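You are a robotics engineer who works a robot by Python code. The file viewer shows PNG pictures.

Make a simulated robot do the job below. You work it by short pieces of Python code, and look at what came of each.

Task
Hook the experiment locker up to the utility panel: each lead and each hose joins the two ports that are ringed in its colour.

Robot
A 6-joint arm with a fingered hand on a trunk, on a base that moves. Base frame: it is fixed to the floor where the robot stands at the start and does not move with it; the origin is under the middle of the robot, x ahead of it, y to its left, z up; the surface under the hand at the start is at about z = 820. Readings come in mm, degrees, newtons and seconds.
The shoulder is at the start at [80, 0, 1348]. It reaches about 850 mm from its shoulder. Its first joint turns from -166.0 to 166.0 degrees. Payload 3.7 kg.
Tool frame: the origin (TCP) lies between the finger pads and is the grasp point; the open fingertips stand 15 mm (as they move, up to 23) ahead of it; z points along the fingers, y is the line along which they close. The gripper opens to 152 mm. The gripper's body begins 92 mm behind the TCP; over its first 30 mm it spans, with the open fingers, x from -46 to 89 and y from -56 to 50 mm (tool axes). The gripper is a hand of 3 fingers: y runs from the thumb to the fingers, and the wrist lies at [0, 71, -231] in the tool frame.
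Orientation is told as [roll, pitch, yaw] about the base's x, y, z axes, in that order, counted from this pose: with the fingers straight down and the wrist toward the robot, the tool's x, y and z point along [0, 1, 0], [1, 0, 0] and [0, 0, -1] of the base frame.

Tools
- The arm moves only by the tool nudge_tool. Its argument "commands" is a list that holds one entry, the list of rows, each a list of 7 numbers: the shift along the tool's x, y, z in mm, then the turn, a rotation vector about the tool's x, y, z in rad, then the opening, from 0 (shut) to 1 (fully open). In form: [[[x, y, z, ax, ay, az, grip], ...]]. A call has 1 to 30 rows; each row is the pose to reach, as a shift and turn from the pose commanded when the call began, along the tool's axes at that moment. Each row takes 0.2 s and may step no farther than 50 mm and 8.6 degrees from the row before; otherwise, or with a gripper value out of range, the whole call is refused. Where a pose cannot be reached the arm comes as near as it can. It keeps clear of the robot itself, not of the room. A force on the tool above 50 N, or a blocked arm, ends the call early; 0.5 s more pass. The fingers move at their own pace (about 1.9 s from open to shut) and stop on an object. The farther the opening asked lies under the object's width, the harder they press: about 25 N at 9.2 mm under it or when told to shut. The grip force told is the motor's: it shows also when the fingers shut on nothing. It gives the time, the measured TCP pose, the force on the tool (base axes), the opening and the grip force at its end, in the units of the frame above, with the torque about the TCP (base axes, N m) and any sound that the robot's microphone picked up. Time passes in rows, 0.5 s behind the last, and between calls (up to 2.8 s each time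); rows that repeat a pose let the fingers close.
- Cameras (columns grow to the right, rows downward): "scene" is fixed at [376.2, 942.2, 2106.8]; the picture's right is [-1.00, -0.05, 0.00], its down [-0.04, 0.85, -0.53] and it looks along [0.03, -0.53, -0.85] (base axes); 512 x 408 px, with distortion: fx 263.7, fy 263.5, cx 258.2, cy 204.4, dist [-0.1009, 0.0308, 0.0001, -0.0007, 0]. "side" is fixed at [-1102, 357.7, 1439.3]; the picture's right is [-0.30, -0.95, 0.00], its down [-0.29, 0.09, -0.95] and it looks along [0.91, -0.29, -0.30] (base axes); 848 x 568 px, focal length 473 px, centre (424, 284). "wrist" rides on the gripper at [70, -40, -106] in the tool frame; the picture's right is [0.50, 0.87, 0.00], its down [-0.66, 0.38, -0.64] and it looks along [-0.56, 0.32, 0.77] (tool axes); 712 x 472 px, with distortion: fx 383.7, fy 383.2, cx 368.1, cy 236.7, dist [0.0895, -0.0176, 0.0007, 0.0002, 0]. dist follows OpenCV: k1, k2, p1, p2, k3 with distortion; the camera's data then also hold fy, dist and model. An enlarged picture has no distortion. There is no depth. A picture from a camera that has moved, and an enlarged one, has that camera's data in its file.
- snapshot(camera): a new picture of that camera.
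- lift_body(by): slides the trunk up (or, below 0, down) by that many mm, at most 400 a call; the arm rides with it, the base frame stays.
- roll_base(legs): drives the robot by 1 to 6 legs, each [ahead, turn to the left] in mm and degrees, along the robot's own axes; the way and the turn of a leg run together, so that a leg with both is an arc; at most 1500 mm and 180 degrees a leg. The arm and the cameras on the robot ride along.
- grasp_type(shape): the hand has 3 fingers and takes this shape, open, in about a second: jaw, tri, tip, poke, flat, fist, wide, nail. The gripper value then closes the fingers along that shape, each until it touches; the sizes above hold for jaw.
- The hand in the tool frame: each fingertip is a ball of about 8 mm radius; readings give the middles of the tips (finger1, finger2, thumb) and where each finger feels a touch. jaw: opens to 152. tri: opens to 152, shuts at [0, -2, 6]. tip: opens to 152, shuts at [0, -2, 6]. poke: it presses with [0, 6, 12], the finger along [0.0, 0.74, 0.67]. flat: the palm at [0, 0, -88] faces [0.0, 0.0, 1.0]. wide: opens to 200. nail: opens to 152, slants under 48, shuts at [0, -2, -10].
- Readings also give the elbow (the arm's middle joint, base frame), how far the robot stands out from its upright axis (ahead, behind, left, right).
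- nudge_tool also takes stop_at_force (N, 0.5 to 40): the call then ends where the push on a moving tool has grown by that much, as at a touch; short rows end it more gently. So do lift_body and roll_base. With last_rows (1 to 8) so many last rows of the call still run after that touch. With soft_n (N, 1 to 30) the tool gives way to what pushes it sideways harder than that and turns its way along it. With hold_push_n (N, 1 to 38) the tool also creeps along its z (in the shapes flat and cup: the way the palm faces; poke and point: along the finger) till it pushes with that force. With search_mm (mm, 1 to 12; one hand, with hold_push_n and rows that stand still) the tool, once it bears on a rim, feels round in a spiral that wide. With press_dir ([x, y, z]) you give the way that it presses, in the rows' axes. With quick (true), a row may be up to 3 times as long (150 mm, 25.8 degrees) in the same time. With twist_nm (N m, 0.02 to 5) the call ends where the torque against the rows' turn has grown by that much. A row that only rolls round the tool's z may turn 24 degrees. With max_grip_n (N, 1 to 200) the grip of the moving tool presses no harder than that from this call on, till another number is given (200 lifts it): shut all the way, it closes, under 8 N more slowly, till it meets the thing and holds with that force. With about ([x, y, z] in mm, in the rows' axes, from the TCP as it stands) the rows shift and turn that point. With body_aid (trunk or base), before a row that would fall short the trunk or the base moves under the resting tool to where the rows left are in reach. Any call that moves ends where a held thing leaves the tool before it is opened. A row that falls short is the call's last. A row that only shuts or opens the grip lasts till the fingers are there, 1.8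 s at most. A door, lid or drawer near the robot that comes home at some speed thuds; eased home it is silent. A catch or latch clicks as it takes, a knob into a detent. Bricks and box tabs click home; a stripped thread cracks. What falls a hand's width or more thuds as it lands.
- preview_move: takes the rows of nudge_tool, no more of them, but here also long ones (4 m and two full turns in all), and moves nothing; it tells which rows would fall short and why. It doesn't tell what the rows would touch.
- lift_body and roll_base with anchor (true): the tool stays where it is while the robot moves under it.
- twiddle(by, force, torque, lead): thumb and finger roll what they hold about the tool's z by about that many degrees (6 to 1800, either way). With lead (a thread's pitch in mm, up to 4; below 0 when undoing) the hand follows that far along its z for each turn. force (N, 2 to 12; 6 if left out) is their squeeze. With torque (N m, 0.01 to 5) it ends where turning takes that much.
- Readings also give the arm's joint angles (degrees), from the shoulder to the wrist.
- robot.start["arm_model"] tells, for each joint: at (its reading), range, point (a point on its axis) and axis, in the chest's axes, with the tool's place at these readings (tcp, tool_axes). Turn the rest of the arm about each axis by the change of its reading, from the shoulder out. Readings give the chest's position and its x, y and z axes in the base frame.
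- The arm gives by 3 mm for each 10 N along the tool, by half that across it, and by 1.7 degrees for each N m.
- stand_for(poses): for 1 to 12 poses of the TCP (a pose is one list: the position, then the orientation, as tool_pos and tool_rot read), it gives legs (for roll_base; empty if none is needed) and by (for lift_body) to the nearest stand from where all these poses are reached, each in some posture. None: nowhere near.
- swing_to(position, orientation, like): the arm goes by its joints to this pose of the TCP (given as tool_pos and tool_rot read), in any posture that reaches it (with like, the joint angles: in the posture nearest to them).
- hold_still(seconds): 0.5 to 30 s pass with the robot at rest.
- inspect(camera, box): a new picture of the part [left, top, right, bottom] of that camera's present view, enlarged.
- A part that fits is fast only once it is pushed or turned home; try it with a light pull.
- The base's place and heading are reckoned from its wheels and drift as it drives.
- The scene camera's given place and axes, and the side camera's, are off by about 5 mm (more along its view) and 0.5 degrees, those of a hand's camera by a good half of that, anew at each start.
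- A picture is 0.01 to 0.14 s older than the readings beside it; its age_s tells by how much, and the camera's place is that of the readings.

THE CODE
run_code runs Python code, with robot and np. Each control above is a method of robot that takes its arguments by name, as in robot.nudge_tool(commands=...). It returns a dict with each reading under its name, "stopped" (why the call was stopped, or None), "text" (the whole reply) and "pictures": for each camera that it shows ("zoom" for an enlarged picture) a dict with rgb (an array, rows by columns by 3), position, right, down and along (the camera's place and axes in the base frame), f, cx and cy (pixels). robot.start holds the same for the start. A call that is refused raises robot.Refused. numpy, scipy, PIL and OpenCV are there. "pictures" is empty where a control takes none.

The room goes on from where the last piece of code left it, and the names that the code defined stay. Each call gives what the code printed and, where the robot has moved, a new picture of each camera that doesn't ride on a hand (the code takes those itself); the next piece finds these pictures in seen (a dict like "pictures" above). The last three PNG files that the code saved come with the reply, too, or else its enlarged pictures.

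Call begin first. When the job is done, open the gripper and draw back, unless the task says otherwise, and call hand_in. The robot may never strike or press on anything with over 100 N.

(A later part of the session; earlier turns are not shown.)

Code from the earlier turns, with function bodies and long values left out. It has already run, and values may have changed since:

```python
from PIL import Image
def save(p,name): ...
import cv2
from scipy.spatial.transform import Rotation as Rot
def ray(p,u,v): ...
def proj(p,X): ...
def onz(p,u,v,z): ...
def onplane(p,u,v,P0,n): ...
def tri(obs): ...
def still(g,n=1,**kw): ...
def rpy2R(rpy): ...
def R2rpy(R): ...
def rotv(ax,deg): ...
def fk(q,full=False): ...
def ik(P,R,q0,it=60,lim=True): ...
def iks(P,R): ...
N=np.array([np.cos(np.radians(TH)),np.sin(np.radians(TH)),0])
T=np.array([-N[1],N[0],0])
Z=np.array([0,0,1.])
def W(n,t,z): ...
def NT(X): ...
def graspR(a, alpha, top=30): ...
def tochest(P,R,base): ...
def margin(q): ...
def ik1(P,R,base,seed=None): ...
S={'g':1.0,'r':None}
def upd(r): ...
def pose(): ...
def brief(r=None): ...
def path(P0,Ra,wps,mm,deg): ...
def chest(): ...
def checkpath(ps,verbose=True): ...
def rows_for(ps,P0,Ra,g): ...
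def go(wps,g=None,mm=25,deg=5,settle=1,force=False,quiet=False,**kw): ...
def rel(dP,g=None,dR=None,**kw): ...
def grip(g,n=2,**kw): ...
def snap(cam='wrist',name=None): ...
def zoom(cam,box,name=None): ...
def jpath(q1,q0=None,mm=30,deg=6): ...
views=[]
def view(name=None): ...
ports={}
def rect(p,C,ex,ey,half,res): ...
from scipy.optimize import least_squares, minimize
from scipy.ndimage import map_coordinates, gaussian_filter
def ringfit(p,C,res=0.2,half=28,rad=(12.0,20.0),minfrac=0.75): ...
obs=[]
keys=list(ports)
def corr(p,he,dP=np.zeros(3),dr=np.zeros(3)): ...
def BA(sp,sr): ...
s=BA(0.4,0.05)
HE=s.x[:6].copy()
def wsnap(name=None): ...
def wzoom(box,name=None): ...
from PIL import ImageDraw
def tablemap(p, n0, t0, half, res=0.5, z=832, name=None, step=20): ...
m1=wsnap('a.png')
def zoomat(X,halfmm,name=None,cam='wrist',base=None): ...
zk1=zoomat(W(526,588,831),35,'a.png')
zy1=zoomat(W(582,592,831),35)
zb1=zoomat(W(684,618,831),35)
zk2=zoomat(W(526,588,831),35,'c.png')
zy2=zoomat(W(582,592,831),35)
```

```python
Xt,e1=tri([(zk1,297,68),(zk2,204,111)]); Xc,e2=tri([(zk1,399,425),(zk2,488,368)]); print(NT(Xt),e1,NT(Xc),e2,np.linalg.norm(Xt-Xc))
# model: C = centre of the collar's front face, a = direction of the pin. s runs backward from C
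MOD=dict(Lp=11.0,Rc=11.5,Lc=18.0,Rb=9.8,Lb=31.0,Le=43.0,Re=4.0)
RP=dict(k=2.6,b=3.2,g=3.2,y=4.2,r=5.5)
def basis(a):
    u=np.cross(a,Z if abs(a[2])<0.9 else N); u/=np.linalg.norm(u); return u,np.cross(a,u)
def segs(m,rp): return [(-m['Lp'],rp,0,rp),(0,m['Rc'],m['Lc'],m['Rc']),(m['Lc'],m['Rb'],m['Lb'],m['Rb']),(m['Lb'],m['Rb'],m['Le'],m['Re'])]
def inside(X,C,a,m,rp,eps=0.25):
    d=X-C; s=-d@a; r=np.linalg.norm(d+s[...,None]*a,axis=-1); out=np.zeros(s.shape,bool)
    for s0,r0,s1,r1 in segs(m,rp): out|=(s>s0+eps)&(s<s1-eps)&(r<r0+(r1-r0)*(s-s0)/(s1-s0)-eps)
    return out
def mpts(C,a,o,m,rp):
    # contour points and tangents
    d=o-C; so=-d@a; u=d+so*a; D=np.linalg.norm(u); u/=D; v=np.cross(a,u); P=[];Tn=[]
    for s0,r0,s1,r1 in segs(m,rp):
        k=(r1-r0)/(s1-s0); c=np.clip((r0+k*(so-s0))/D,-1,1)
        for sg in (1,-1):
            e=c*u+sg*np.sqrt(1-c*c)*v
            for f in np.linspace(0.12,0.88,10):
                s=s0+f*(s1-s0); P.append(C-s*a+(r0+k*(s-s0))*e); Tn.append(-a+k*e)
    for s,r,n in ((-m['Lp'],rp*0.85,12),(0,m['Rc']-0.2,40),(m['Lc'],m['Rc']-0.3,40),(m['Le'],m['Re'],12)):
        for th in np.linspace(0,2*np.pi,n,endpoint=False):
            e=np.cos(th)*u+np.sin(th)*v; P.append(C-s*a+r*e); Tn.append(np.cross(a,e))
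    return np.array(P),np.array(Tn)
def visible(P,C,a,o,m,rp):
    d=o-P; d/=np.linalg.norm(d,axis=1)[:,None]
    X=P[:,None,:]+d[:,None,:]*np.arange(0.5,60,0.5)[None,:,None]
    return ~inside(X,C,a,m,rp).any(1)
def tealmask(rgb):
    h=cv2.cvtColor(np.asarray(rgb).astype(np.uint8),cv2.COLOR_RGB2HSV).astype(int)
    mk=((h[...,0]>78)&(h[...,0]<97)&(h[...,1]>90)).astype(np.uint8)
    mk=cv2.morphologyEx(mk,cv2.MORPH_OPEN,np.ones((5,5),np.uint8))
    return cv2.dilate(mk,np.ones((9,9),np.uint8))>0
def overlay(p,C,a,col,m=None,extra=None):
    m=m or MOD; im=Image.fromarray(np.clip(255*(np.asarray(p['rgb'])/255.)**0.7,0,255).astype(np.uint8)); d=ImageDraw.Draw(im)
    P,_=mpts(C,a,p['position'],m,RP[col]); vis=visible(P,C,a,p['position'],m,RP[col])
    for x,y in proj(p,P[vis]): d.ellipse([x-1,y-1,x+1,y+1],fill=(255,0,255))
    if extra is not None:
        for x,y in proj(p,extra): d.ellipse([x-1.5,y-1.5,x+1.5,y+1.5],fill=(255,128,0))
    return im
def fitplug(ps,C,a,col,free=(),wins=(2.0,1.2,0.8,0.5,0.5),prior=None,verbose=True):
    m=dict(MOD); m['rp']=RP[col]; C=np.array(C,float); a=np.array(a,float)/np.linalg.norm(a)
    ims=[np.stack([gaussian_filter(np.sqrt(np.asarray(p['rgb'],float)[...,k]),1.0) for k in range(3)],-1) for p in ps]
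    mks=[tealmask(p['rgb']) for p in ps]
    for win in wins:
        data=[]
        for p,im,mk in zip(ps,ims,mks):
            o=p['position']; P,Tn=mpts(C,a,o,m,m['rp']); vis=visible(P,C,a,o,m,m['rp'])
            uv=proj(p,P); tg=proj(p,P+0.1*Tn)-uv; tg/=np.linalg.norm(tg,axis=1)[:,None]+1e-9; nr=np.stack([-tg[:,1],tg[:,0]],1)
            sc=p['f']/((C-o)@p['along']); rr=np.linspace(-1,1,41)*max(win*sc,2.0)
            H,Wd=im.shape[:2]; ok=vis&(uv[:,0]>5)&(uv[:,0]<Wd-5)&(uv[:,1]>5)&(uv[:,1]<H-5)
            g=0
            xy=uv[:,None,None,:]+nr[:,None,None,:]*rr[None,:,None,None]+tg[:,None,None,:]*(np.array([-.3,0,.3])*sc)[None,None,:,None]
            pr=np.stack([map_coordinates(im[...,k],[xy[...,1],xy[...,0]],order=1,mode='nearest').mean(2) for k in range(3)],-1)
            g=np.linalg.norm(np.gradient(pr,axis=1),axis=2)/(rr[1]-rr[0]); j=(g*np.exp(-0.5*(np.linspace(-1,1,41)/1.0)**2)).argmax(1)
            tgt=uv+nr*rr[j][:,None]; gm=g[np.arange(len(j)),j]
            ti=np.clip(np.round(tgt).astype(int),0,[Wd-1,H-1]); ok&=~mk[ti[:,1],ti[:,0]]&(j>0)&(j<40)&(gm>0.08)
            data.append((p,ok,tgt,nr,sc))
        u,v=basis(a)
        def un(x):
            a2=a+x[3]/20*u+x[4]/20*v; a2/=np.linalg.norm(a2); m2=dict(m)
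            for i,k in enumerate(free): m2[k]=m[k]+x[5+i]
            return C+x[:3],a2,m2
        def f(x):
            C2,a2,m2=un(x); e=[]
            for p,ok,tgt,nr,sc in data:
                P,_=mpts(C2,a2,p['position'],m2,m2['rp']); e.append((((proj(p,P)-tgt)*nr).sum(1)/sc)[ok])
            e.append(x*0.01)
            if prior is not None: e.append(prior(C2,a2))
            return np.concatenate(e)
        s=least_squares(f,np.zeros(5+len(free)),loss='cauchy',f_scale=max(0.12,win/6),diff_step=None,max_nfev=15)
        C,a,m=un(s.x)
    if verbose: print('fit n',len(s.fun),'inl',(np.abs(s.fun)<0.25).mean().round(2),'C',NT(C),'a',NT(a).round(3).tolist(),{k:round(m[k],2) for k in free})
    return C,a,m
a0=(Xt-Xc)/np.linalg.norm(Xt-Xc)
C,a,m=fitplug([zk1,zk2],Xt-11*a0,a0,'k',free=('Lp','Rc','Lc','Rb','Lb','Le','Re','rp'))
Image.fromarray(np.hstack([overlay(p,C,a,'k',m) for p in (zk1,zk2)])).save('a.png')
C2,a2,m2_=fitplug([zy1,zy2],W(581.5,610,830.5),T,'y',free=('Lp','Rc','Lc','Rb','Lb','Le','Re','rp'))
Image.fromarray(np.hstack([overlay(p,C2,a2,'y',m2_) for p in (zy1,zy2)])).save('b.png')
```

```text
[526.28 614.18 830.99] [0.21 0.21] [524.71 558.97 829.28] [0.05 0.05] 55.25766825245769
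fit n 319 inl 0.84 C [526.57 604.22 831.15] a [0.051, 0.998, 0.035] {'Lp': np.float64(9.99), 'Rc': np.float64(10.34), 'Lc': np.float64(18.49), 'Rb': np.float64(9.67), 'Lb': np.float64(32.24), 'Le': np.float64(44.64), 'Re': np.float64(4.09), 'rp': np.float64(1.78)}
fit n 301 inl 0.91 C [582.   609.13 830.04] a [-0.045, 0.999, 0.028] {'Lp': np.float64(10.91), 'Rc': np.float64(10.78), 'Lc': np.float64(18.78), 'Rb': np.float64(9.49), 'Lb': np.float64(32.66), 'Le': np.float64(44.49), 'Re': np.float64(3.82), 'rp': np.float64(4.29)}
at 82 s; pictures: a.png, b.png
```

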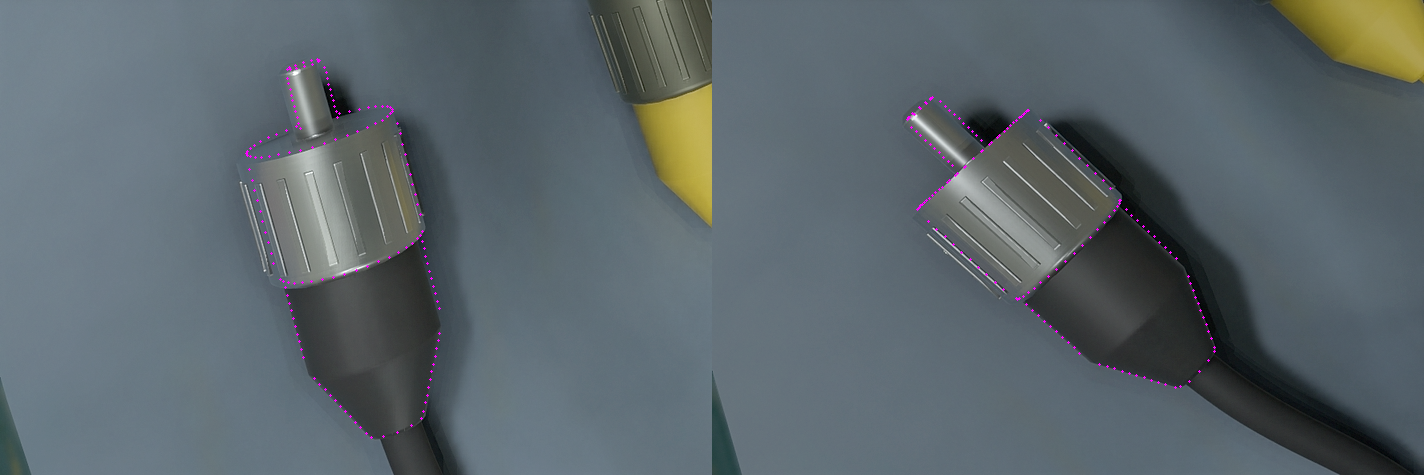

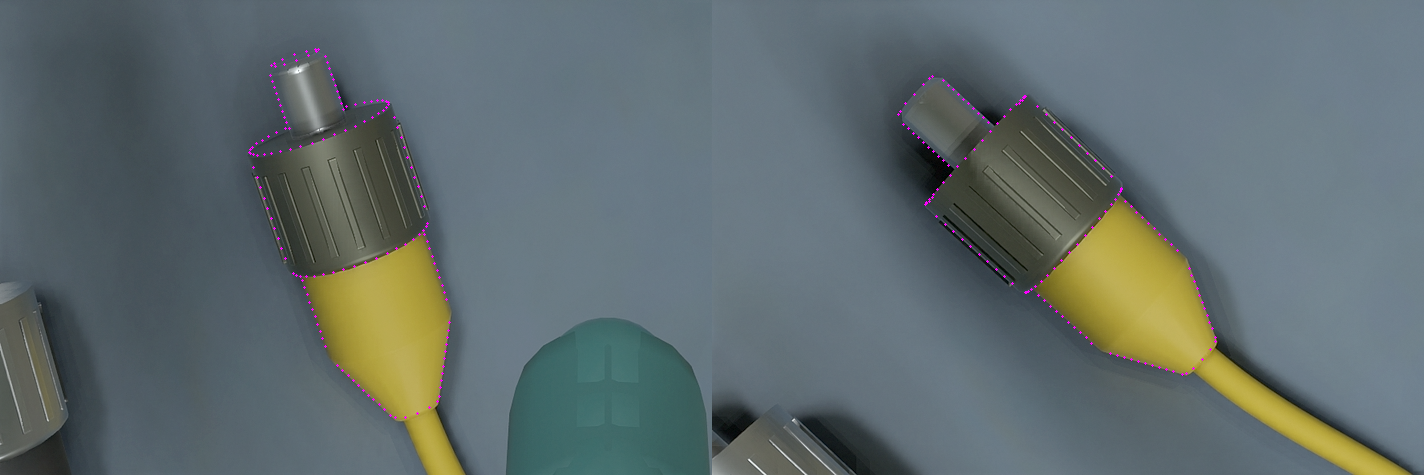

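```python
MOD=dict(Lp=10.6,Rc=11.0,Lc=18.7,Rb=9.5,Lb=32.5,Le=44.5,Re=3.9)
RP=dict(k=2.5,b=3.2,g=3.2,y=4.25,r=5.5)
go([(W(540,540,1000),graspR(rotv(Z,20)@N,45,0))]); m3=wsnap()
go([(W(540,380,1010),graspR(rotv(Z,0)@N,40,-15))]); m4=wsnap()
go([(W(560,130,1010),graspR(rotv(Z,-10)@N,35,-15))]); m5=wsnap()
tablemap(m3,520,480,(200,200),0.4,z=829,name='a.png')
tablemap(m4,520,300,(200,200),0.4,z=824,name='b.png')
tablemap(m5,520,80,(200,200),0.4,z=829,name='c.png')
```

```text
t 83.1 NT [539.08 542.24 998.8 ] rot [44.9, -0.3, -48.4] F [0.6  0.41 0.5 ] Tq [ 0.01 -0.   -0.02] w 150.6 gf 0.1 q [-46.7, 11.7, 0.0, 122.7, 19.9, -80.4, 105.7] stop None
t 85.0 NT [ 541.67  378.87 1011.7 ] rot [48.9, 11.5, -77.7] F [ 0.06  0.41 -0.2 ] Tq [ 0.02  0.   -0.01] w 150.6 gf 0.1 q [-36.0, -8.0, 0.0, 142.2, 7.0, -65.9, 122.0] stop None
t 87.6 NT [ 559.29  131.78 1009.1 ] rot [54.1, 12.3, -86.3] F [-0.73 -0.46  0.3 ] Tq [ 0.04 -0.04  0.02] w 150.6 gf 0.1 q [30.5, -12.0, 0.0, 140.4, 59.0, -80.8, 79.2] stop None
at 88 s; pictures: scene, side, a.png, b.png, c.png
```

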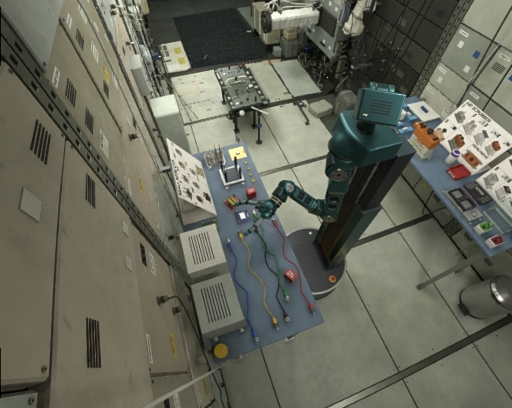

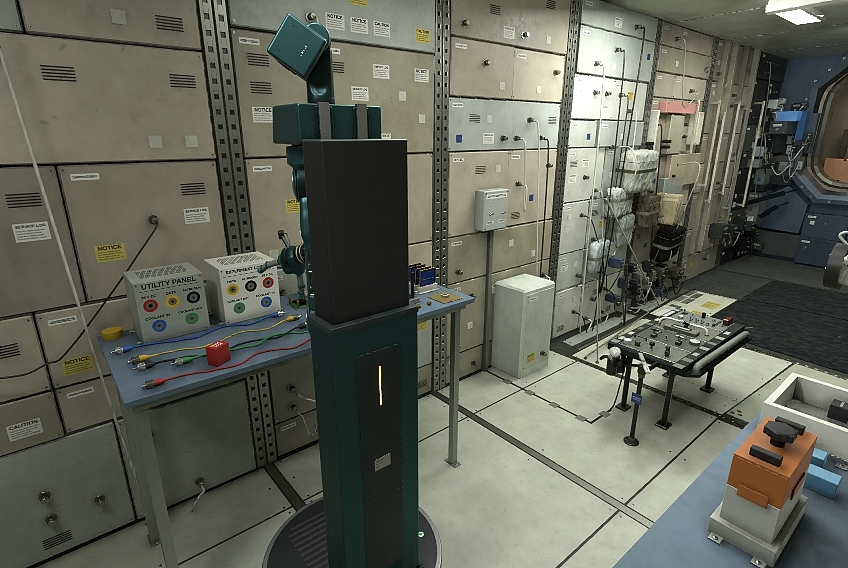

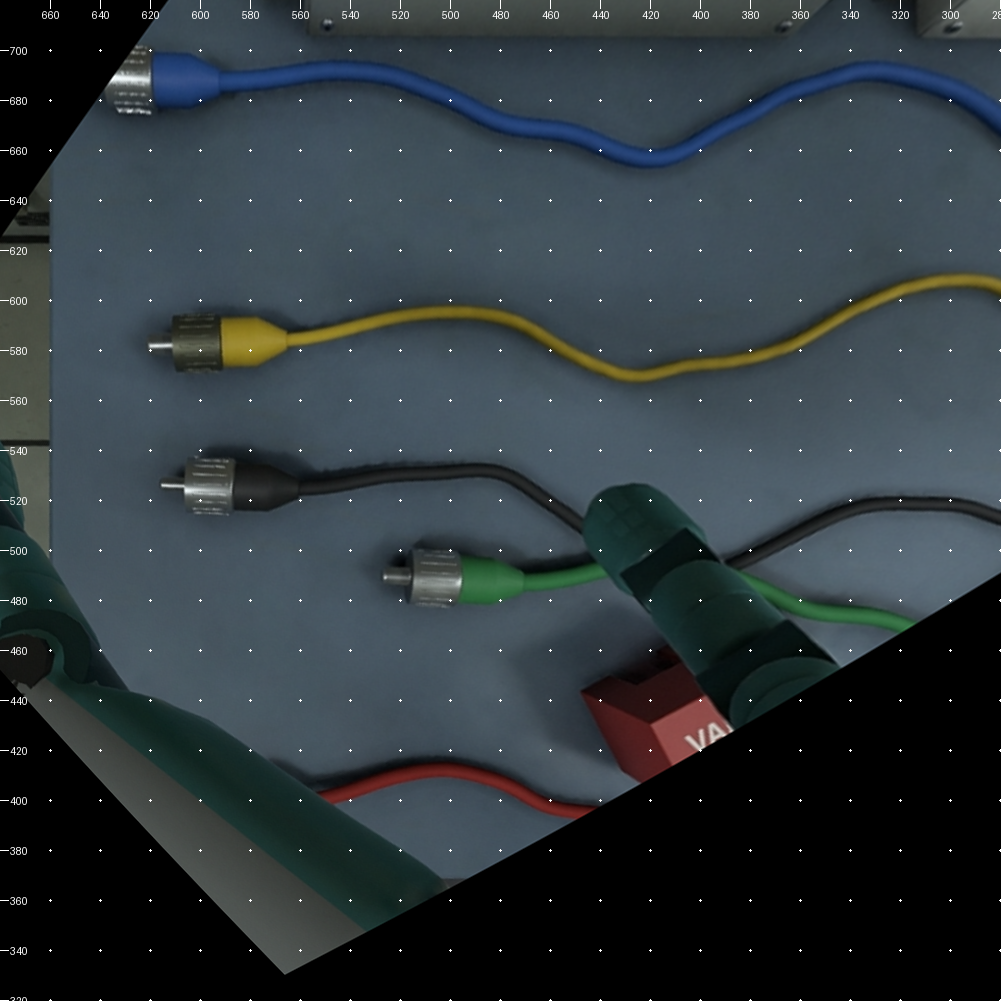

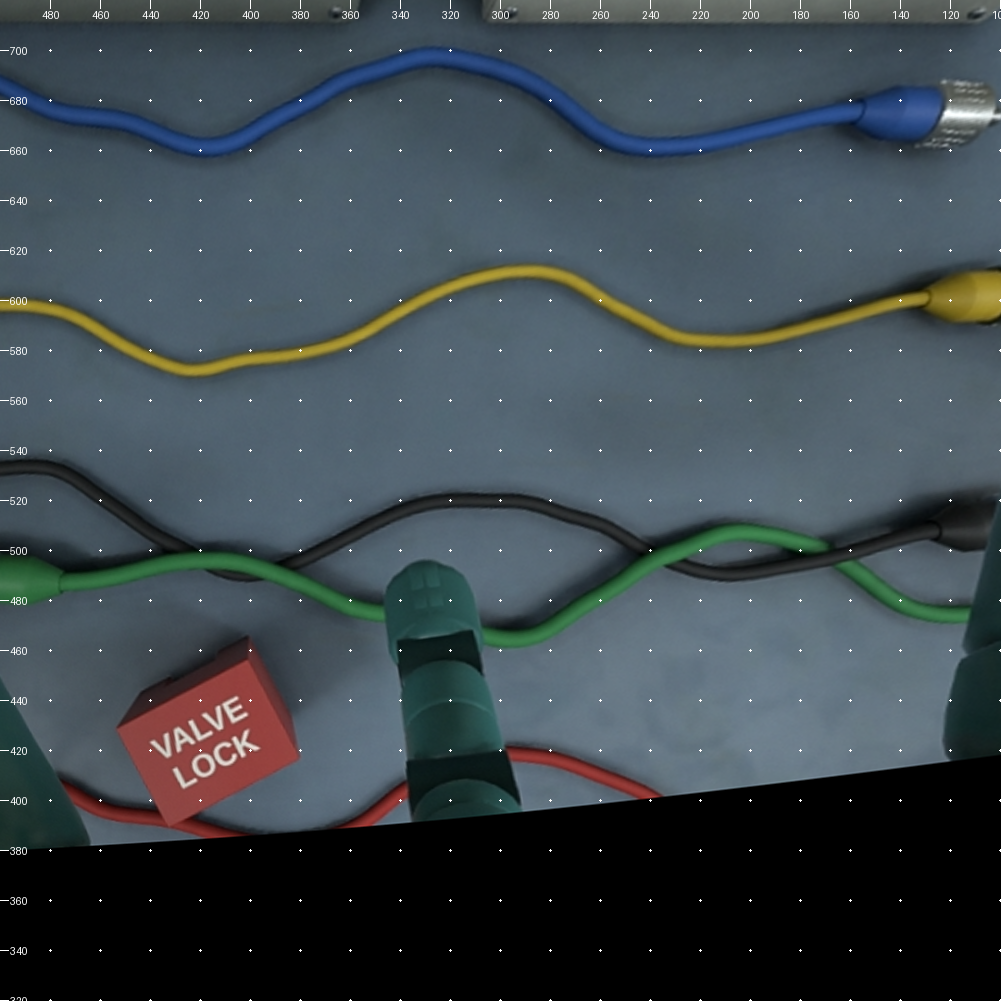

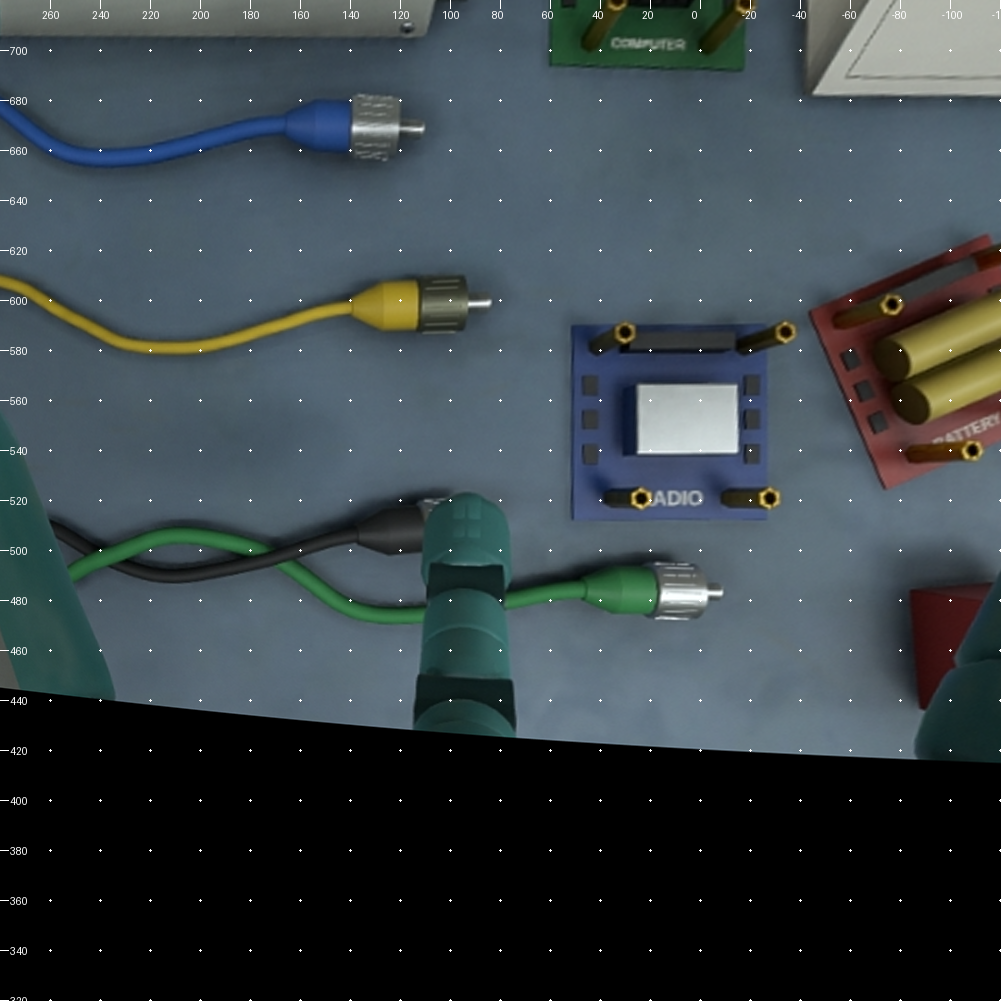

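```python
ZT=819.3
OBS={'U':((709,358,800),(872,558,1013),0),'L':((709.5,108,800),(872,308,1013),0),'wall':((885,-900,0),(1200,1500,2500),0),
'radio':((512,-27,800),(590,52,855),0),'comp':((690,-18,800),(770,62,855),0),'batt':((525,-150,800),(625,-45,855),0),'cube2':((425,-140,800),(485,-82,870),0),
'poster':((680,-420,800),(870,-42,1080),0),'puck':((780,575,800),(850,650,850),0),'cube':((411,391,800),(457,443,868),27)}
def sdbox(X,lo,hi,ang):
    lo=np.array(lo,float);hi=np.array(hi,float);c=(lo+hi)/2;h=(hi-lo)/2; d=X-c
    if ang: d=d@rotv(Z,ang)
    q=np.abs(d)-h; return np.linalg.norm(np.maximum(q,0),axis=1)+np.minimum(q.max(1),0)
def handpts(w):
    rho=w/2+8; xs=[6,18,19.2,30.2,84]
    kn=(np.interp(rho,xs,[44,52.4,54,60.5,73.6]),np.interp(rho,xs,[-37,-38,-38,-41,-49])); di=(np.interp(rho,xs,[27,38.6,39.5,47.8,81]),np.interp(rho,xs,[-5,-6.3,-6.5,-10,-17]))
    ch=[(38,-92,10),(*kn,10.5),(*di,9),(rho,6,8)]; out=[];nm=[]
    for az,n in ((30,'f1'),(150,'f2'),(-90,'th')):
        e=np.array([np.cos(np.radians(az)),np.sin(np.radians(az))])
        for li,(A,B) in enumerate(zip(ch,ch[1:])):
            for f in (0.33,0.66,1):
                r,z,rad=np.array(A)*(1-f)+np.array(B)*f; out.append([*(r*e),z,rad]); nm.append(n+str(li))
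    for az in range(0,360,30):
        e=np.array([np.cos(np.radians(az)),np.sin(np.radians(az))])
        for r,z,rad in ((34,-106,16),(28,-130,18)): out.append([*(r*e),z,rad]); nm.append('palm')
    out.append([75,-43,-113,19]); nm.append('cam')
    for f in (0.1,0.35,0.6): out.append([0,71*f,-146-85*f,33]); nm.append('flange')
    out.append([0,71,-231,46]); nm.append('wrist')
    return np.array(out),nm
def clear(P,R,w,q=None,skip=(),top=3):
    H,nm=handpts(w); X=P+H[:,:3]@R.T; rad=H[:,3]; nm=list(nm)
    if q is not None:
        c,Rc=chest(); _,_,pts,_=fk(q,True); el=Rc@pts[2]+c; wr=Rc@pts[4]+c
        for f in np.linspace(0,0.9,7): X=np.vstack([X,el+(wr-el)*f]); rad=np.r_[rad,55]; nm.append('arm')
    Y=NT(X); res=[]
    for k,(lo,hi,ang) in OBS.items():
        if k in skip: continue
        d=sdbox(Y,lo,hi,ang)-rad; i=d.argmin(); res.append((round(float(d[i]),1),k,nm[i]))
    if 'table' not in skip:
        d=sdbox(Y,(365,-900,700),(885,662,ZT),0)-rad; i=d.argmin(); res.append((round(float(d[i]),1),'table',nm[i]))
    return sorted(res)[:top]
def ikc(P,R,seed=None,dz=0):
    c,Rc=chest(); return ik(Rc.T@(P-c-dz*Z),Rc.T@R,seed if seed is not None else S['r']['joint angles'])
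def dirv(psi): return rotv(Z,psi)@N
def latR(a,sign,roll=0):
    # tool x = sign*a, z down, then rolled about a
    x=sign*np.array(a,float); z=-Z; R=np.stack([x,np.cross(z,x),z],1); return rotv(a,roll)@R
print(chest())
for roll in (10,15,20,25,30):
    R=latR(-T,-1,roll); P=W(669,146,836); q,e=ikc(P,R,[0,30,0,70,0,-100,10]); print('blueR',roll,NT(R[:,2]),np.round(q),round(e,1),clear(P,R,42,q))
for roll in (15,20,25,30):
    R=latR(T,1,-roll); P=W(685,612,836); q,e=ikc(P,R,[-40,50,0,40,30,-100,50]); print('blueL',roll,NT(R[:,2]),np.round(q),round(e,1),clear(P,R,42,q))
c,Rc=chest()
for top in (30,150,-90):
  for al in (65,75):
    R=graspR(-T,al,top); P=W(685,615,836); qs=iks(Rc.T@(P-c),Rc.T@R); print('blueL rev',top,al,[np.round(q).tolist() for q in qs],clear(P,R,42))
```

```text
(array([  27.9,  224.2, 1331.6]), array([[ 0.93, -0.36, -0.  ],
       [ 0.36,  0.93,  0.  ],
       [ 0.  , -0.  ,  1.  ]]))
blueR 10 [ 0.17  0.   -0.98] [   5.   40.    0.   55.   -3. -115.   -7.] 55.2 [(-2.2, 'table', 'th2'), (7.6, 'L', 'f10'), (29.2, 'comp', 'f21')]
blueR 15 [ 0.26 -0.   -0.97] [   5.   35.    0.   65.   -3. -115.   -7.] 53.7 [(-4.6, 'table', 'th2'), (11.3, 'L', 'f11'), (30.0, 'comp', 'f21')]
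blueR 20 [ 0.34  0.   -0.94] [   5.   31.    0.   72.   -2. -115.   -7.] 44.2 [(-6.9, 'table', 'th2'), (12.8, 'L', 'f11'), (31.0, 'comp', 'f21')]
blueR 25 [ 0.42 -0.   -0.91] [   5.   27.    0.   78.   -2. -115.   -7.] 29.2 [(-9.0, 'table', 'th2'), (14.3, 'L', 'f11'), (31.8, 'comp', 'f21')]
blueR 30 [ 0.5  -0.   -0.87] [   6.   23.    0.   84.   -1. -115.   -7.] 10.4 [(-11.0, 'table', 'th2'), (16.0, 'L', 'f11'), (32.6, 'comp', 'f21')]
blueL 15 [ 0.26 -0.   -0.97] [-40.  68.   0.   2.  13. -88.  36.] 89.0 [(-4.6, 'table', 'th2'), (-4.4, 'U', 'f20'), (65.9, 'puck', 'f11')]
blueL 20 [ 0.34  0.   -0.94] [-42.  67.   0.   2.  11. -84.  38.] 75.1 [(-6.9, 'table', 'th2'), (-0.4, 'U', 'f20'), (67.4, 'puck', 'f11')]
blueL 25 [ 0.42 -0.   -0.91] [-43.  67.   0.   2.   9. -79.  39.] 62.2 [(-9.0, 'table', 'th2'), (3.1, 'U', 'f21'), (69.0, 'puck', 'f11')]
blueL 30 [ 0.5  -0.   -0.87] [-44.  66.   0.   2.   6. -75.  41.] 50.4 [(-11.0, 'table', 'th2'), (5.8, 'U', 'f21'), (70.8, 'puck', 'f11')]
blueL rev 30 65 [] [(-2.9, 'table', 'f22'), (20.7, 'U', 'f10'), (34.9, 'puck', 'th0')]
blueL rev 30 75 [] [(-0.8, 'table', 'f22'), (15.4, 'U', 'f10'), (36.4, 'puck', 'th0')]
blueL rev 150 65 [] [(-2.9, 'table', 'f12'), (20.7, 'U', 'f20'), (34.9, 'puck', 'f10')]
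blueL rev 150 75 [] [(-0.8, 'table', 'f12'), (15.4, 'U', 'f20'), (36.4, 'puck', 'f10')]
blueL rev -90 65 [] [(-2.9, 'table', 'f12'), (20.7, 'U', 'th0'), (34.9, 'puck', 'f20')]
blueL rev -90 75 [] [(-0.8, 'table', 'f12'), (15.4, 'U', 'th0'), (36.4, 'puck', 'f20')]
at 88 s; pictures: none, as the robot has not moved
```

```python
for dz in (60,110):
  for roll in (10,15,20):
    R=latR(-T,-1,roll); P=W(669,146,840); q,e=ikc(P,R,[0,30,0,70,0,-100,10],dz); print('blueR',dz,roll,np.round(q),round(e,1),clear(P,R,36,q))
for dz in (0,-60):
  for roll in (20,25,30):
    R=latR(T,-1,-roll); P=W(685,612,840); print('blueL2',dz,roll,[np.round(q).tolist() for q in iks(Rc.T@(P-c-dz*Z),Rc.T@R)],clear(P,R,36))
    R=latR(-T,1,roll); P=W(665,146,840); print('blueR2',dz,roll,[np.round(q).tolist() for q in iks(Rc.T@(P-c-dz*Z),Rc.T@R)],clear(P,R,36))
```

```text
blueR 60 10 [   5.   44.    0.   35.   -3. -108.   -6.] 0.0 [(-16.2, 'L', 'arm'), (2.3, 'table', 'th2'), (32.0, 'comp', 'f21')]
blueR 60 15 [   5.   37.    0.   49.   -3. -111.   -6.] 0.0 [(0.2, 'table', 'th2'), (4.1, 'L', 'arm'), (32.9, 'comp', 'f21')]
blueR 60 20 [   5.   31.    0.   59.   -2. -110.   -7.] 0.0 [(-1.8, 'table', 'th2'), (13.5, 'L', 'f11'), (33.7, 'comp', 'f21')]
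blueR 110 10 [   5.   42.    0.   30.   -3. -101.   -5.] 16.3 [(-0.7, 'L', 'arm'), (2.3, 'table', 'th2'), (32.0, 'comp', 'f21')]
blueR 110 15 [  5.  45.   0.  20.  -2. -90.  -5.] 0.0 [(-1.0, 'L', 'arm'), (0.2, 'table', 'th2'), (32.9, 'comp', 'f21')]
blueR 110 20 [  5.  35.   0.  41.  -2. -96.  -6.] 0.0 [(-1.8, 'table', 'th2'), (13.5, 'L', 'f11'), (33.7, 'comp', 'f21')]
blueL2 0 20 [] [(2.6, 'table', 'f12'), (3.2, 'U', 'cam'), (48.6, 'puck', 'th1')]
blueR2 0 20 [[8.0, 6.0, 0.0, 100.0, 10.0, -47.0, 169.0]] [(-6.9, 'L', 'th0'), (2.6, 'table', 'f12'), (46.4, 'radio', 'f10')]
blueL2 0 25 [] [(1.8, 'table', 'f12'), (13.8, 'U', 'cam'), (51.6, 'puck', 'th1')]
blueR2 0 25 [[8.0, 3.0, 0.0, 101.0, 13.0, -40.0, 166.0]] [(-1.7, 'L', 'th0'), (1.8, 'table', 'f12'), (44.3, 'radio', 'f10')]
blueL2 0 30 [] [(1.0, 'table', 'f12'), (24.3, 'U', 'cam'), (54.8, 'puck', 'th1')]
blueR2 0 30 [[9.0, 1.0, 0.0, 101.0, 17.0, -33.0, 163.0], [9.0, 1.0, 0.0, 101.0, -163.0, 33.0, -17.0]] [(1.0, 'table', 'f12'), (1.2, 'L', 'th1'), (42.8, 'radio', 'f10')]
blueL2 -60 20 [[-51.0, 50.0, 0.0, 39.0, -54.0, -55.0, -112.0]] [(2.6, 'table', 'f12'), (3.2, 'U', 'cam'), (48.6, 'puck', 'th1')]
blueR2 -60 20 [[8.0, 9.0, 0.0, 110.0, 9.0, -60.0, 171.0]] [(-6.9, 'L', 'th0'), (2.6, 'table', 'f12'), (46.4, 'radio', 'f10')]
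blueL2 -60 25 [[-52.0, 47.0, 0.0, 42.0, -60.0, -55.0, -108.0], [-52.0, 47.0, 0.0, 42.0, 120.0, 55.0, 72.0]] [(1.8, 'table', 'f12'), (13.8, 'U', 'cam'), (51.6, 'puck', 'th1')]
blueR2 -60 25 [[8.0, 6.0, 0.0, 111.0, 10.0, -53.0, 170.0]] [(-1.7, 'L', 'th0'), (1.8, 'table', 'f12'), (44.3, 'radio', 'f10')]
blueL2 -60 30 [[-54.0, 44.0, 0.0, 44.0, -67.0, -54.0, -103.0], [-53.0, 44.0, 0.0, 44.0, 113.0, 54.0, 77.0]] [(1.0, 'table', 'f12'), (24.3, 'U', 'cam'), (54.8, 'puck', 'th1')]
blueR2 -60 30 [[9.0, 2.0, 0.0, 112.0, 13.0, -45.0, 168.0]] [(1.0, 'table', 'f12'), (1.2, 'L', 'th1'), (42.8, 'radio', 'f10')]
at 88 s; pictures: none, as the robot has not moved
```

```python
def plan(wps,w,skip=(),mm=15,deg=4):
    P0,Ra=pose(); ps=path(P0,Ra,wps,mm,deg); wm,e,qs=checkpath(ps)
    cl=sorted((c+(i,) for i,((P,R),q) in enumerate(zip(ps,qs)) for c in clear(P,R,w,q,skip)))
    seen_=set(); out=[]
    for c in cl:
        if c[1] not in seen_: seen_.add(c[1]); out.append(c)
    print('  clearance',out[:4]); return e,out
def sgo(wps,minclear=5,skip=(),**kw):
    e,out=plan(wps,S['r']['gripper_width'],skip)
    if e>2 or out[0][0]<minclear: raise RuntimeError('plan rejected')
    return go(wps,**kw)
def ontable(C,a): return np.array([(C[2]-830.5)*1.0,(a[2]-0.03)*20])
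grip(0.27)
sgo([(W(600,450,1010),graspR(N,45,20))])
upd(robot.lift_body(by=-65)); brief()
Rg=graspR(N,65,30)
sgo([(W(640,612,930),Rg),(W(668,612,885),Rg)])
p=wsnap('a.png'); zb=zoomat(W(685,615,831),38,base=p)
C,a,_=fitplug([zb,zb1],W(686,636,830.5),T,'b',wins=(3,2,1.2,0.8,0.5))
Image.fromarray(np.hstack([overlay(p,C,a,'b') for p in (zb,zb1)])).save('b.png')
```

```text
t 90.3 NT [ 559.33  131.87 1009.1 ] rot [54.1, 12.5, -86.4] F [0.11 0.04 0.05] Tq [ 0.01  0.03 -0.01] w 41.4 gf 0.1 q [30.4, -12.1, 0.0, 140.5, 58.8, -80.7, 79.3] stop None
   tips [[23.6, 12.4, 6.2], [-22.5, 13.3, 6.1], [-0.5, -27.9, 6.6]]
path: rows 22 margin 2.8 err 0.0 end q [-36.  16.   0. 124.  16. -97.  98.]
  clearance [(77.7, 'U', 'f12', 21), (96.8, 'L', 'f12', 13), (141.5, 'radio', 'f21', 0), (145.9, 'table', 'arm', 19)]
t 93.7 NT [ 602.36  448.19 1010.5 ] rot [43.2, -14.2, -54.0] F [0.13 0.59 0.7 ] Tq [ 0.01  0.03 -0.01] w 42.5 gf 0.1 q [-36.3, 16.2, 0.0, 123.2, 15.3, -95.6, 98.0] stop None
t 95.0 NT [601.36 449.46 946.2 ] rot [43.3, -14.2, -53.9] F [-0.37  0.69  0.4 ] Tq [-0.01 -0.02  0.01] w 42.5 gf 0.0 q [-36.3, 16.3, 0.0, 123.3, 15.3, -95.7, 98.0] stop None
path: rows 16 margin 16.5 err 0.0 end q [-42.  50.   0.  56.  24. -82.  95.]
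  clearance [(35.2, 'U', 'f11', 8), (46.1, 'table', 'f22', 15), (84.9, 'puck', 'f12', 15), (98.8, 'cube', 'arm', 5)]
t 97.7 NT [667.56 611.99 883.8 ] rot [22.0, -12.1, -40.4] F [-0.19  0.07 -0.2 ] Tq [ 0.02  0.03 -0.02] w 42.5 gf 0.0 q [-41.6, 49.5, 0.0, 55.7, 24.1, -81.0, 94.2] stop None
fit n 291 inl 0.66 C [688.33 635.13 828.84] a [0.05, 0.998, -0.029] {}
at 98 s; pictures: scene, side, a.png, b.png
```

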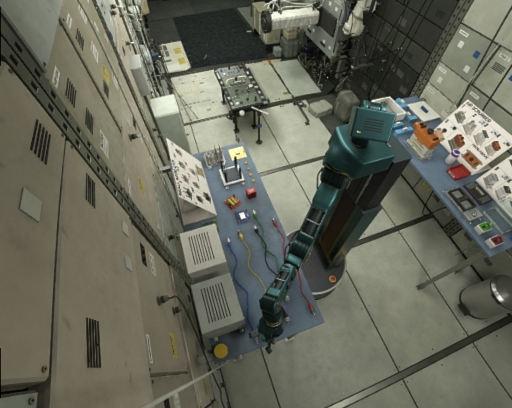

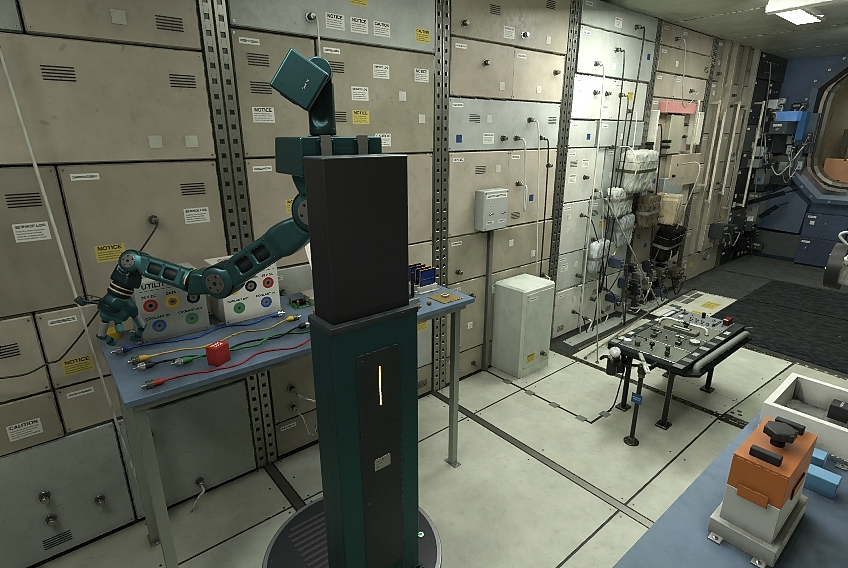

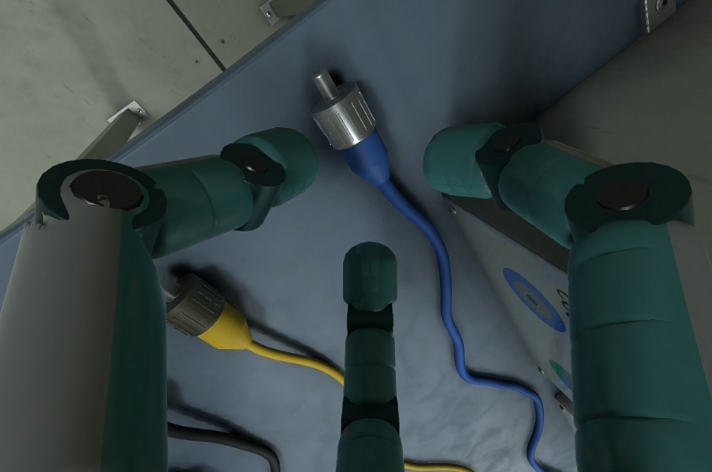

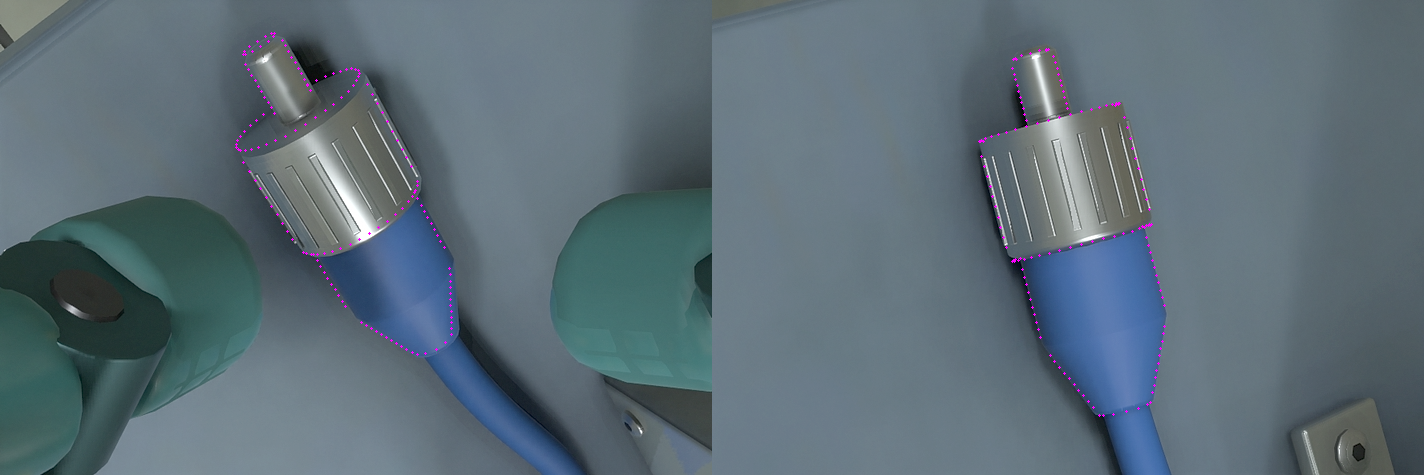

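```python
Rg=graspR(dirv(-2),72,30)
sgo([(W(679.5,611,848),Rg)],mm=12,deg=3,settle=2)
r=rel([0,0,-16],mm=1.5,stop_at_force=3,settle=0); print(r['text'])
wsnap('a.png'); zoom('side',[85,305,165,370],'b.png');
```

```text
path: rows 3 margin 24.9 err 0.0 end q [-39.  60.   0.  27.  30. -70.  89.]
  clearance [(10.5, 'table', 'f22', 2), (34.2, 'U', 'palm', 2), (53.6, 'puck', 'f11', 2)]
t 99.0 NT [679.78 610.18 847.3 ] rot [15.5, -9.0, -41.2] F [ 0.09 -0.04 -0.18] Tq [ 0.02 -0.02  0.01] w 42.5 gf 0.0 q [-39.2, 61.4, 0.0, 23.9, 30.3, -68.2, 87.4] stop None
t 101.4 NT [680.6  612.22 842.2 ] rot [15.6, -8.9, -41.1] F [-0.87  0.78  0.4 ] Tq [ 0.04 -0.01 -0.02] w 41.0 gf 0.0 q [-39.1, 63.6, 0.0, 18.2, 31.2, -65.2, 85.4] stop stopped in row 9: the force on the tool changed by as much as was asked; the commanded pose now lies on the row's line, as far along as the tool got
    stopped in row 9 : the force on the tool changed by as much as was asked; the commanded pose now lies on the row's line, as far along as the tool got
time_s: 101.4
tool_pos: [401.7, 822.6, 842.2]
tool_rot: [15.6, -8.9, -41.1]
contact_force: [-1.1, 0.4, 0.4]
ft_torque: [0.04, 0.0, -0.02]
gripper_width: 41.0
grip_force: 0.0
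shape: jaw
fingertips: [[25.5, 14.2, 5.1], [-25.0, 13.9, 6.4], [-0.1, -29.2, 5.9]]
joint angles: [-39.1, 63.6, 0.0, 18.2, 31.2, -65.2, 85.4]
elbow: [263.9, 533.8, 1141.1]
joints allow a turn about the tool's z of: [60.0, 0.0]
trunk travel left (down, up): [-622.0, 218.0]
robot x, y, heading: [26.5, 221.9, 21.2]
stands out: [620.0, 268.0, 520.0, 304.0]
chest position: [26.9, 223.2, 1266.6]
chest axes: [[0.9332, 0.3593, 0.0002], [-0.3593, 0.9332, 0.0], [-0.0001, -0.0001, 1.0]]
stopped in row 9: the force on the tool changed by as much as was asked; the commanded pose now lies on the row's line, as far along as the tool got
at 101 s; pictures: scene, side, a.png, b.png
```

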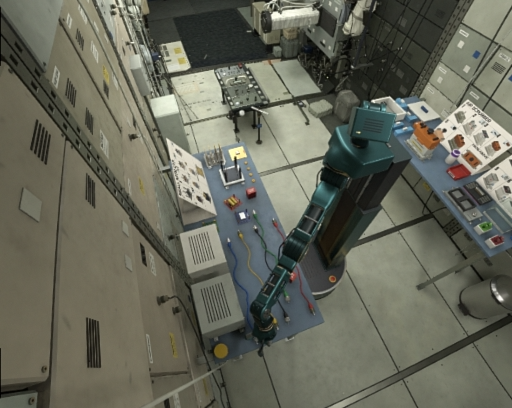

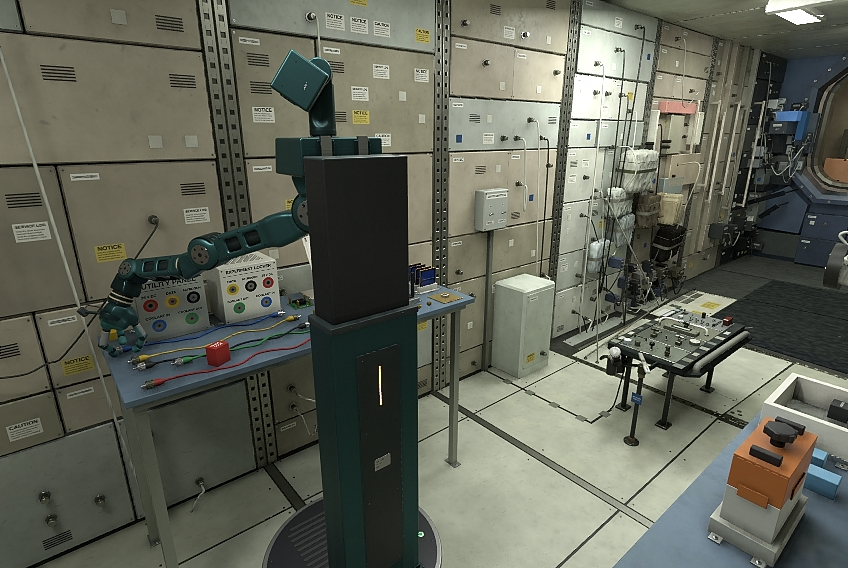

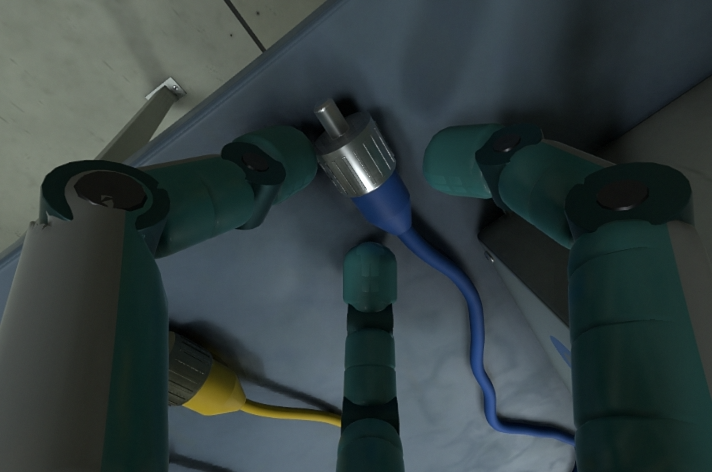

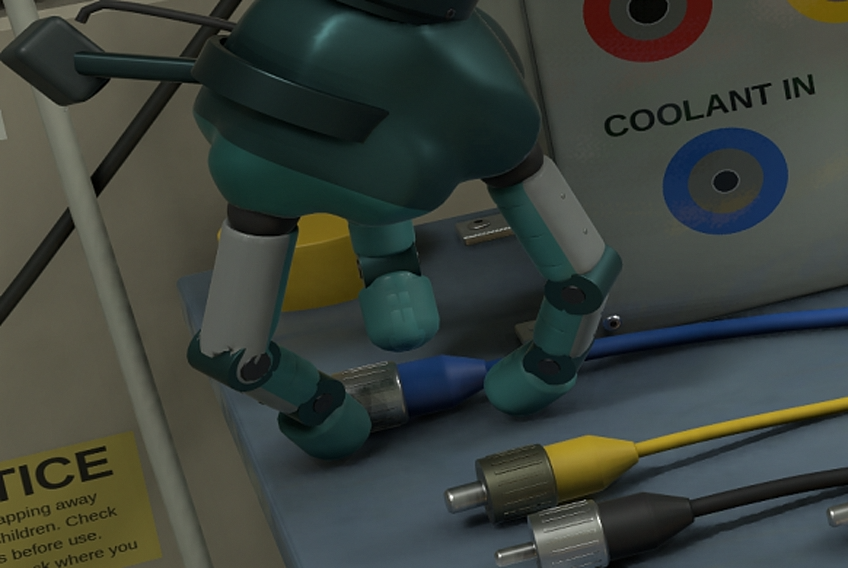

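```python
def step(dP,g=None,n=3,**kw):
    if g is not None: S['g']=g
    P,R=pose(); d=R.T@np.array(dP,float)
    r=upd(robot.nudge_tool(commands=[[[*map(float,d),0,0,0,S['g']]]*n],**kw)); return r
for i in range(7):
    r=step([0,0,-1.0]); brief(); 
    if r['mean force'][2]>2.5: break
print(r['fingertips'])
```

```text
t 102.2 NT [681.27 612.28 843.3 ] rot [15.6, -8.9, -41.1] F [-0.36 -0.2  -0.35] Tq [-0.02 -0.    0.  ] w 41.0 gf 0.1 q [-39.2, 64.0, 0.0, 17.5, 31.2, -65.0, 85.3] stop None
t 103.5 NT [679.82 611.35 841.9 ] rot [15.5, -8.9, -41.1] F [ 0.04  0.25 -0.01] Tq [-0.04 -0.01 -0.01] w 41.0 gf 0.1 q [-39.2, 63.7, 0.0, 17.7, 31.2, -64.9, 85.4] stop None
t 104.2 NT [679.88 611.76 841.5 ] rot [15.5, -8.9, -41.2] F [0.35 0.05 1.1 ] Tq [-0.01  0.01  0.01] w 40.8 gf 0.1 q [-39.2, 64.1, 0.0, 16.7, 31.5, -64.3, 85.0] stop None
    touch : [None, None, [-5.4, -31.0, 16.6]]
t 105.3 NT [679.93 611.09 838.1 ] rot [15.7, -8.9, -41.0] F [-0.16  0.69  2.13] Tq [-0.03  0.01  0.02] w 37.5 gf 0.0 q [-39.2, 65.2, 0.0, 13.6, 32.0, -62.6, 83.8] stop None
    touch : [[12.4, 6.9, 5.6], None, [-0.5, -24.0, 11.2]]
t 106.5 NT [679.83 610.05 839.7 ] rot [15.9, -8.8, -41.2] F [ 0.11 -2.04  5.55] Tq [0.06 0.07 0.06] w 40.8 gf 0.1 q [-39.1, 65.2, 0.0, 13.7, 32.1, -62.6, 83.7] stop None
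    touch : [None, None, [-4.8, -29.7, 14.6]]
[[25.8, 15.8, 7.4], [-25.7, 13.9, 5.7], [0.1, -27.7, 6.3]]
at 107 s; pictures: scene, side
```

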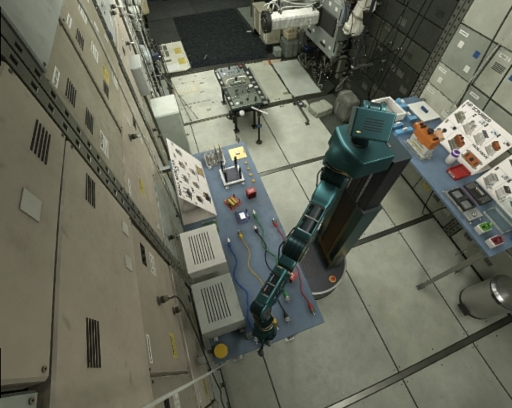

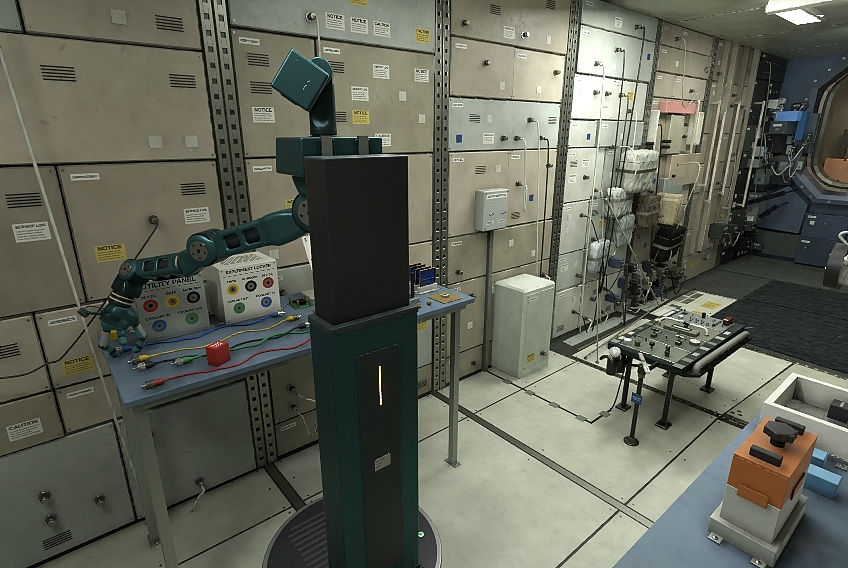

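```python
r=step([0,0,1.2]); brief()
grip(0.0,4)
wsnap('a.png'); zoom('side',[85,305,165,370],'b.png');
```

```text
t 107.2 NT [679.96 610.11 840.2 ] rot [15.6, -8.8, -41.2] F [ 0.81 -2.19  5.03] Tq [0.12 0.05 0.01] w 41.2 gf 0.1 q [-39.1, 64.3, 0.0, 16.2, 31.6, -64.1, 84.7] stop None
    touch : [None, None, [-5.5, -30.4, 16.1]]
t 109.1 NT [679.61 611.11 838.4 ] rot [15.4, -9.0, -41.1] F [-0.05  0.27  2.66] Tq [ 0.03 -0.03  0.04] w 23.2 gf 18.0 q [-39.2, 64.1, 0.0, 16.1, 31.5, -64.0, 84.7] stop None
    touch : [[16.4, 8.4, 7.6], [-3.8, 5.1, 6.3], [4.2, -9.2, 5.6]]
   tips [[18.6, 11.0, 6.4], [-8.1, 5.3, 2.6], [-0.2, -11.5, 1.1]]
at 109 s; pictures: scene, side, a.png, b.png
```

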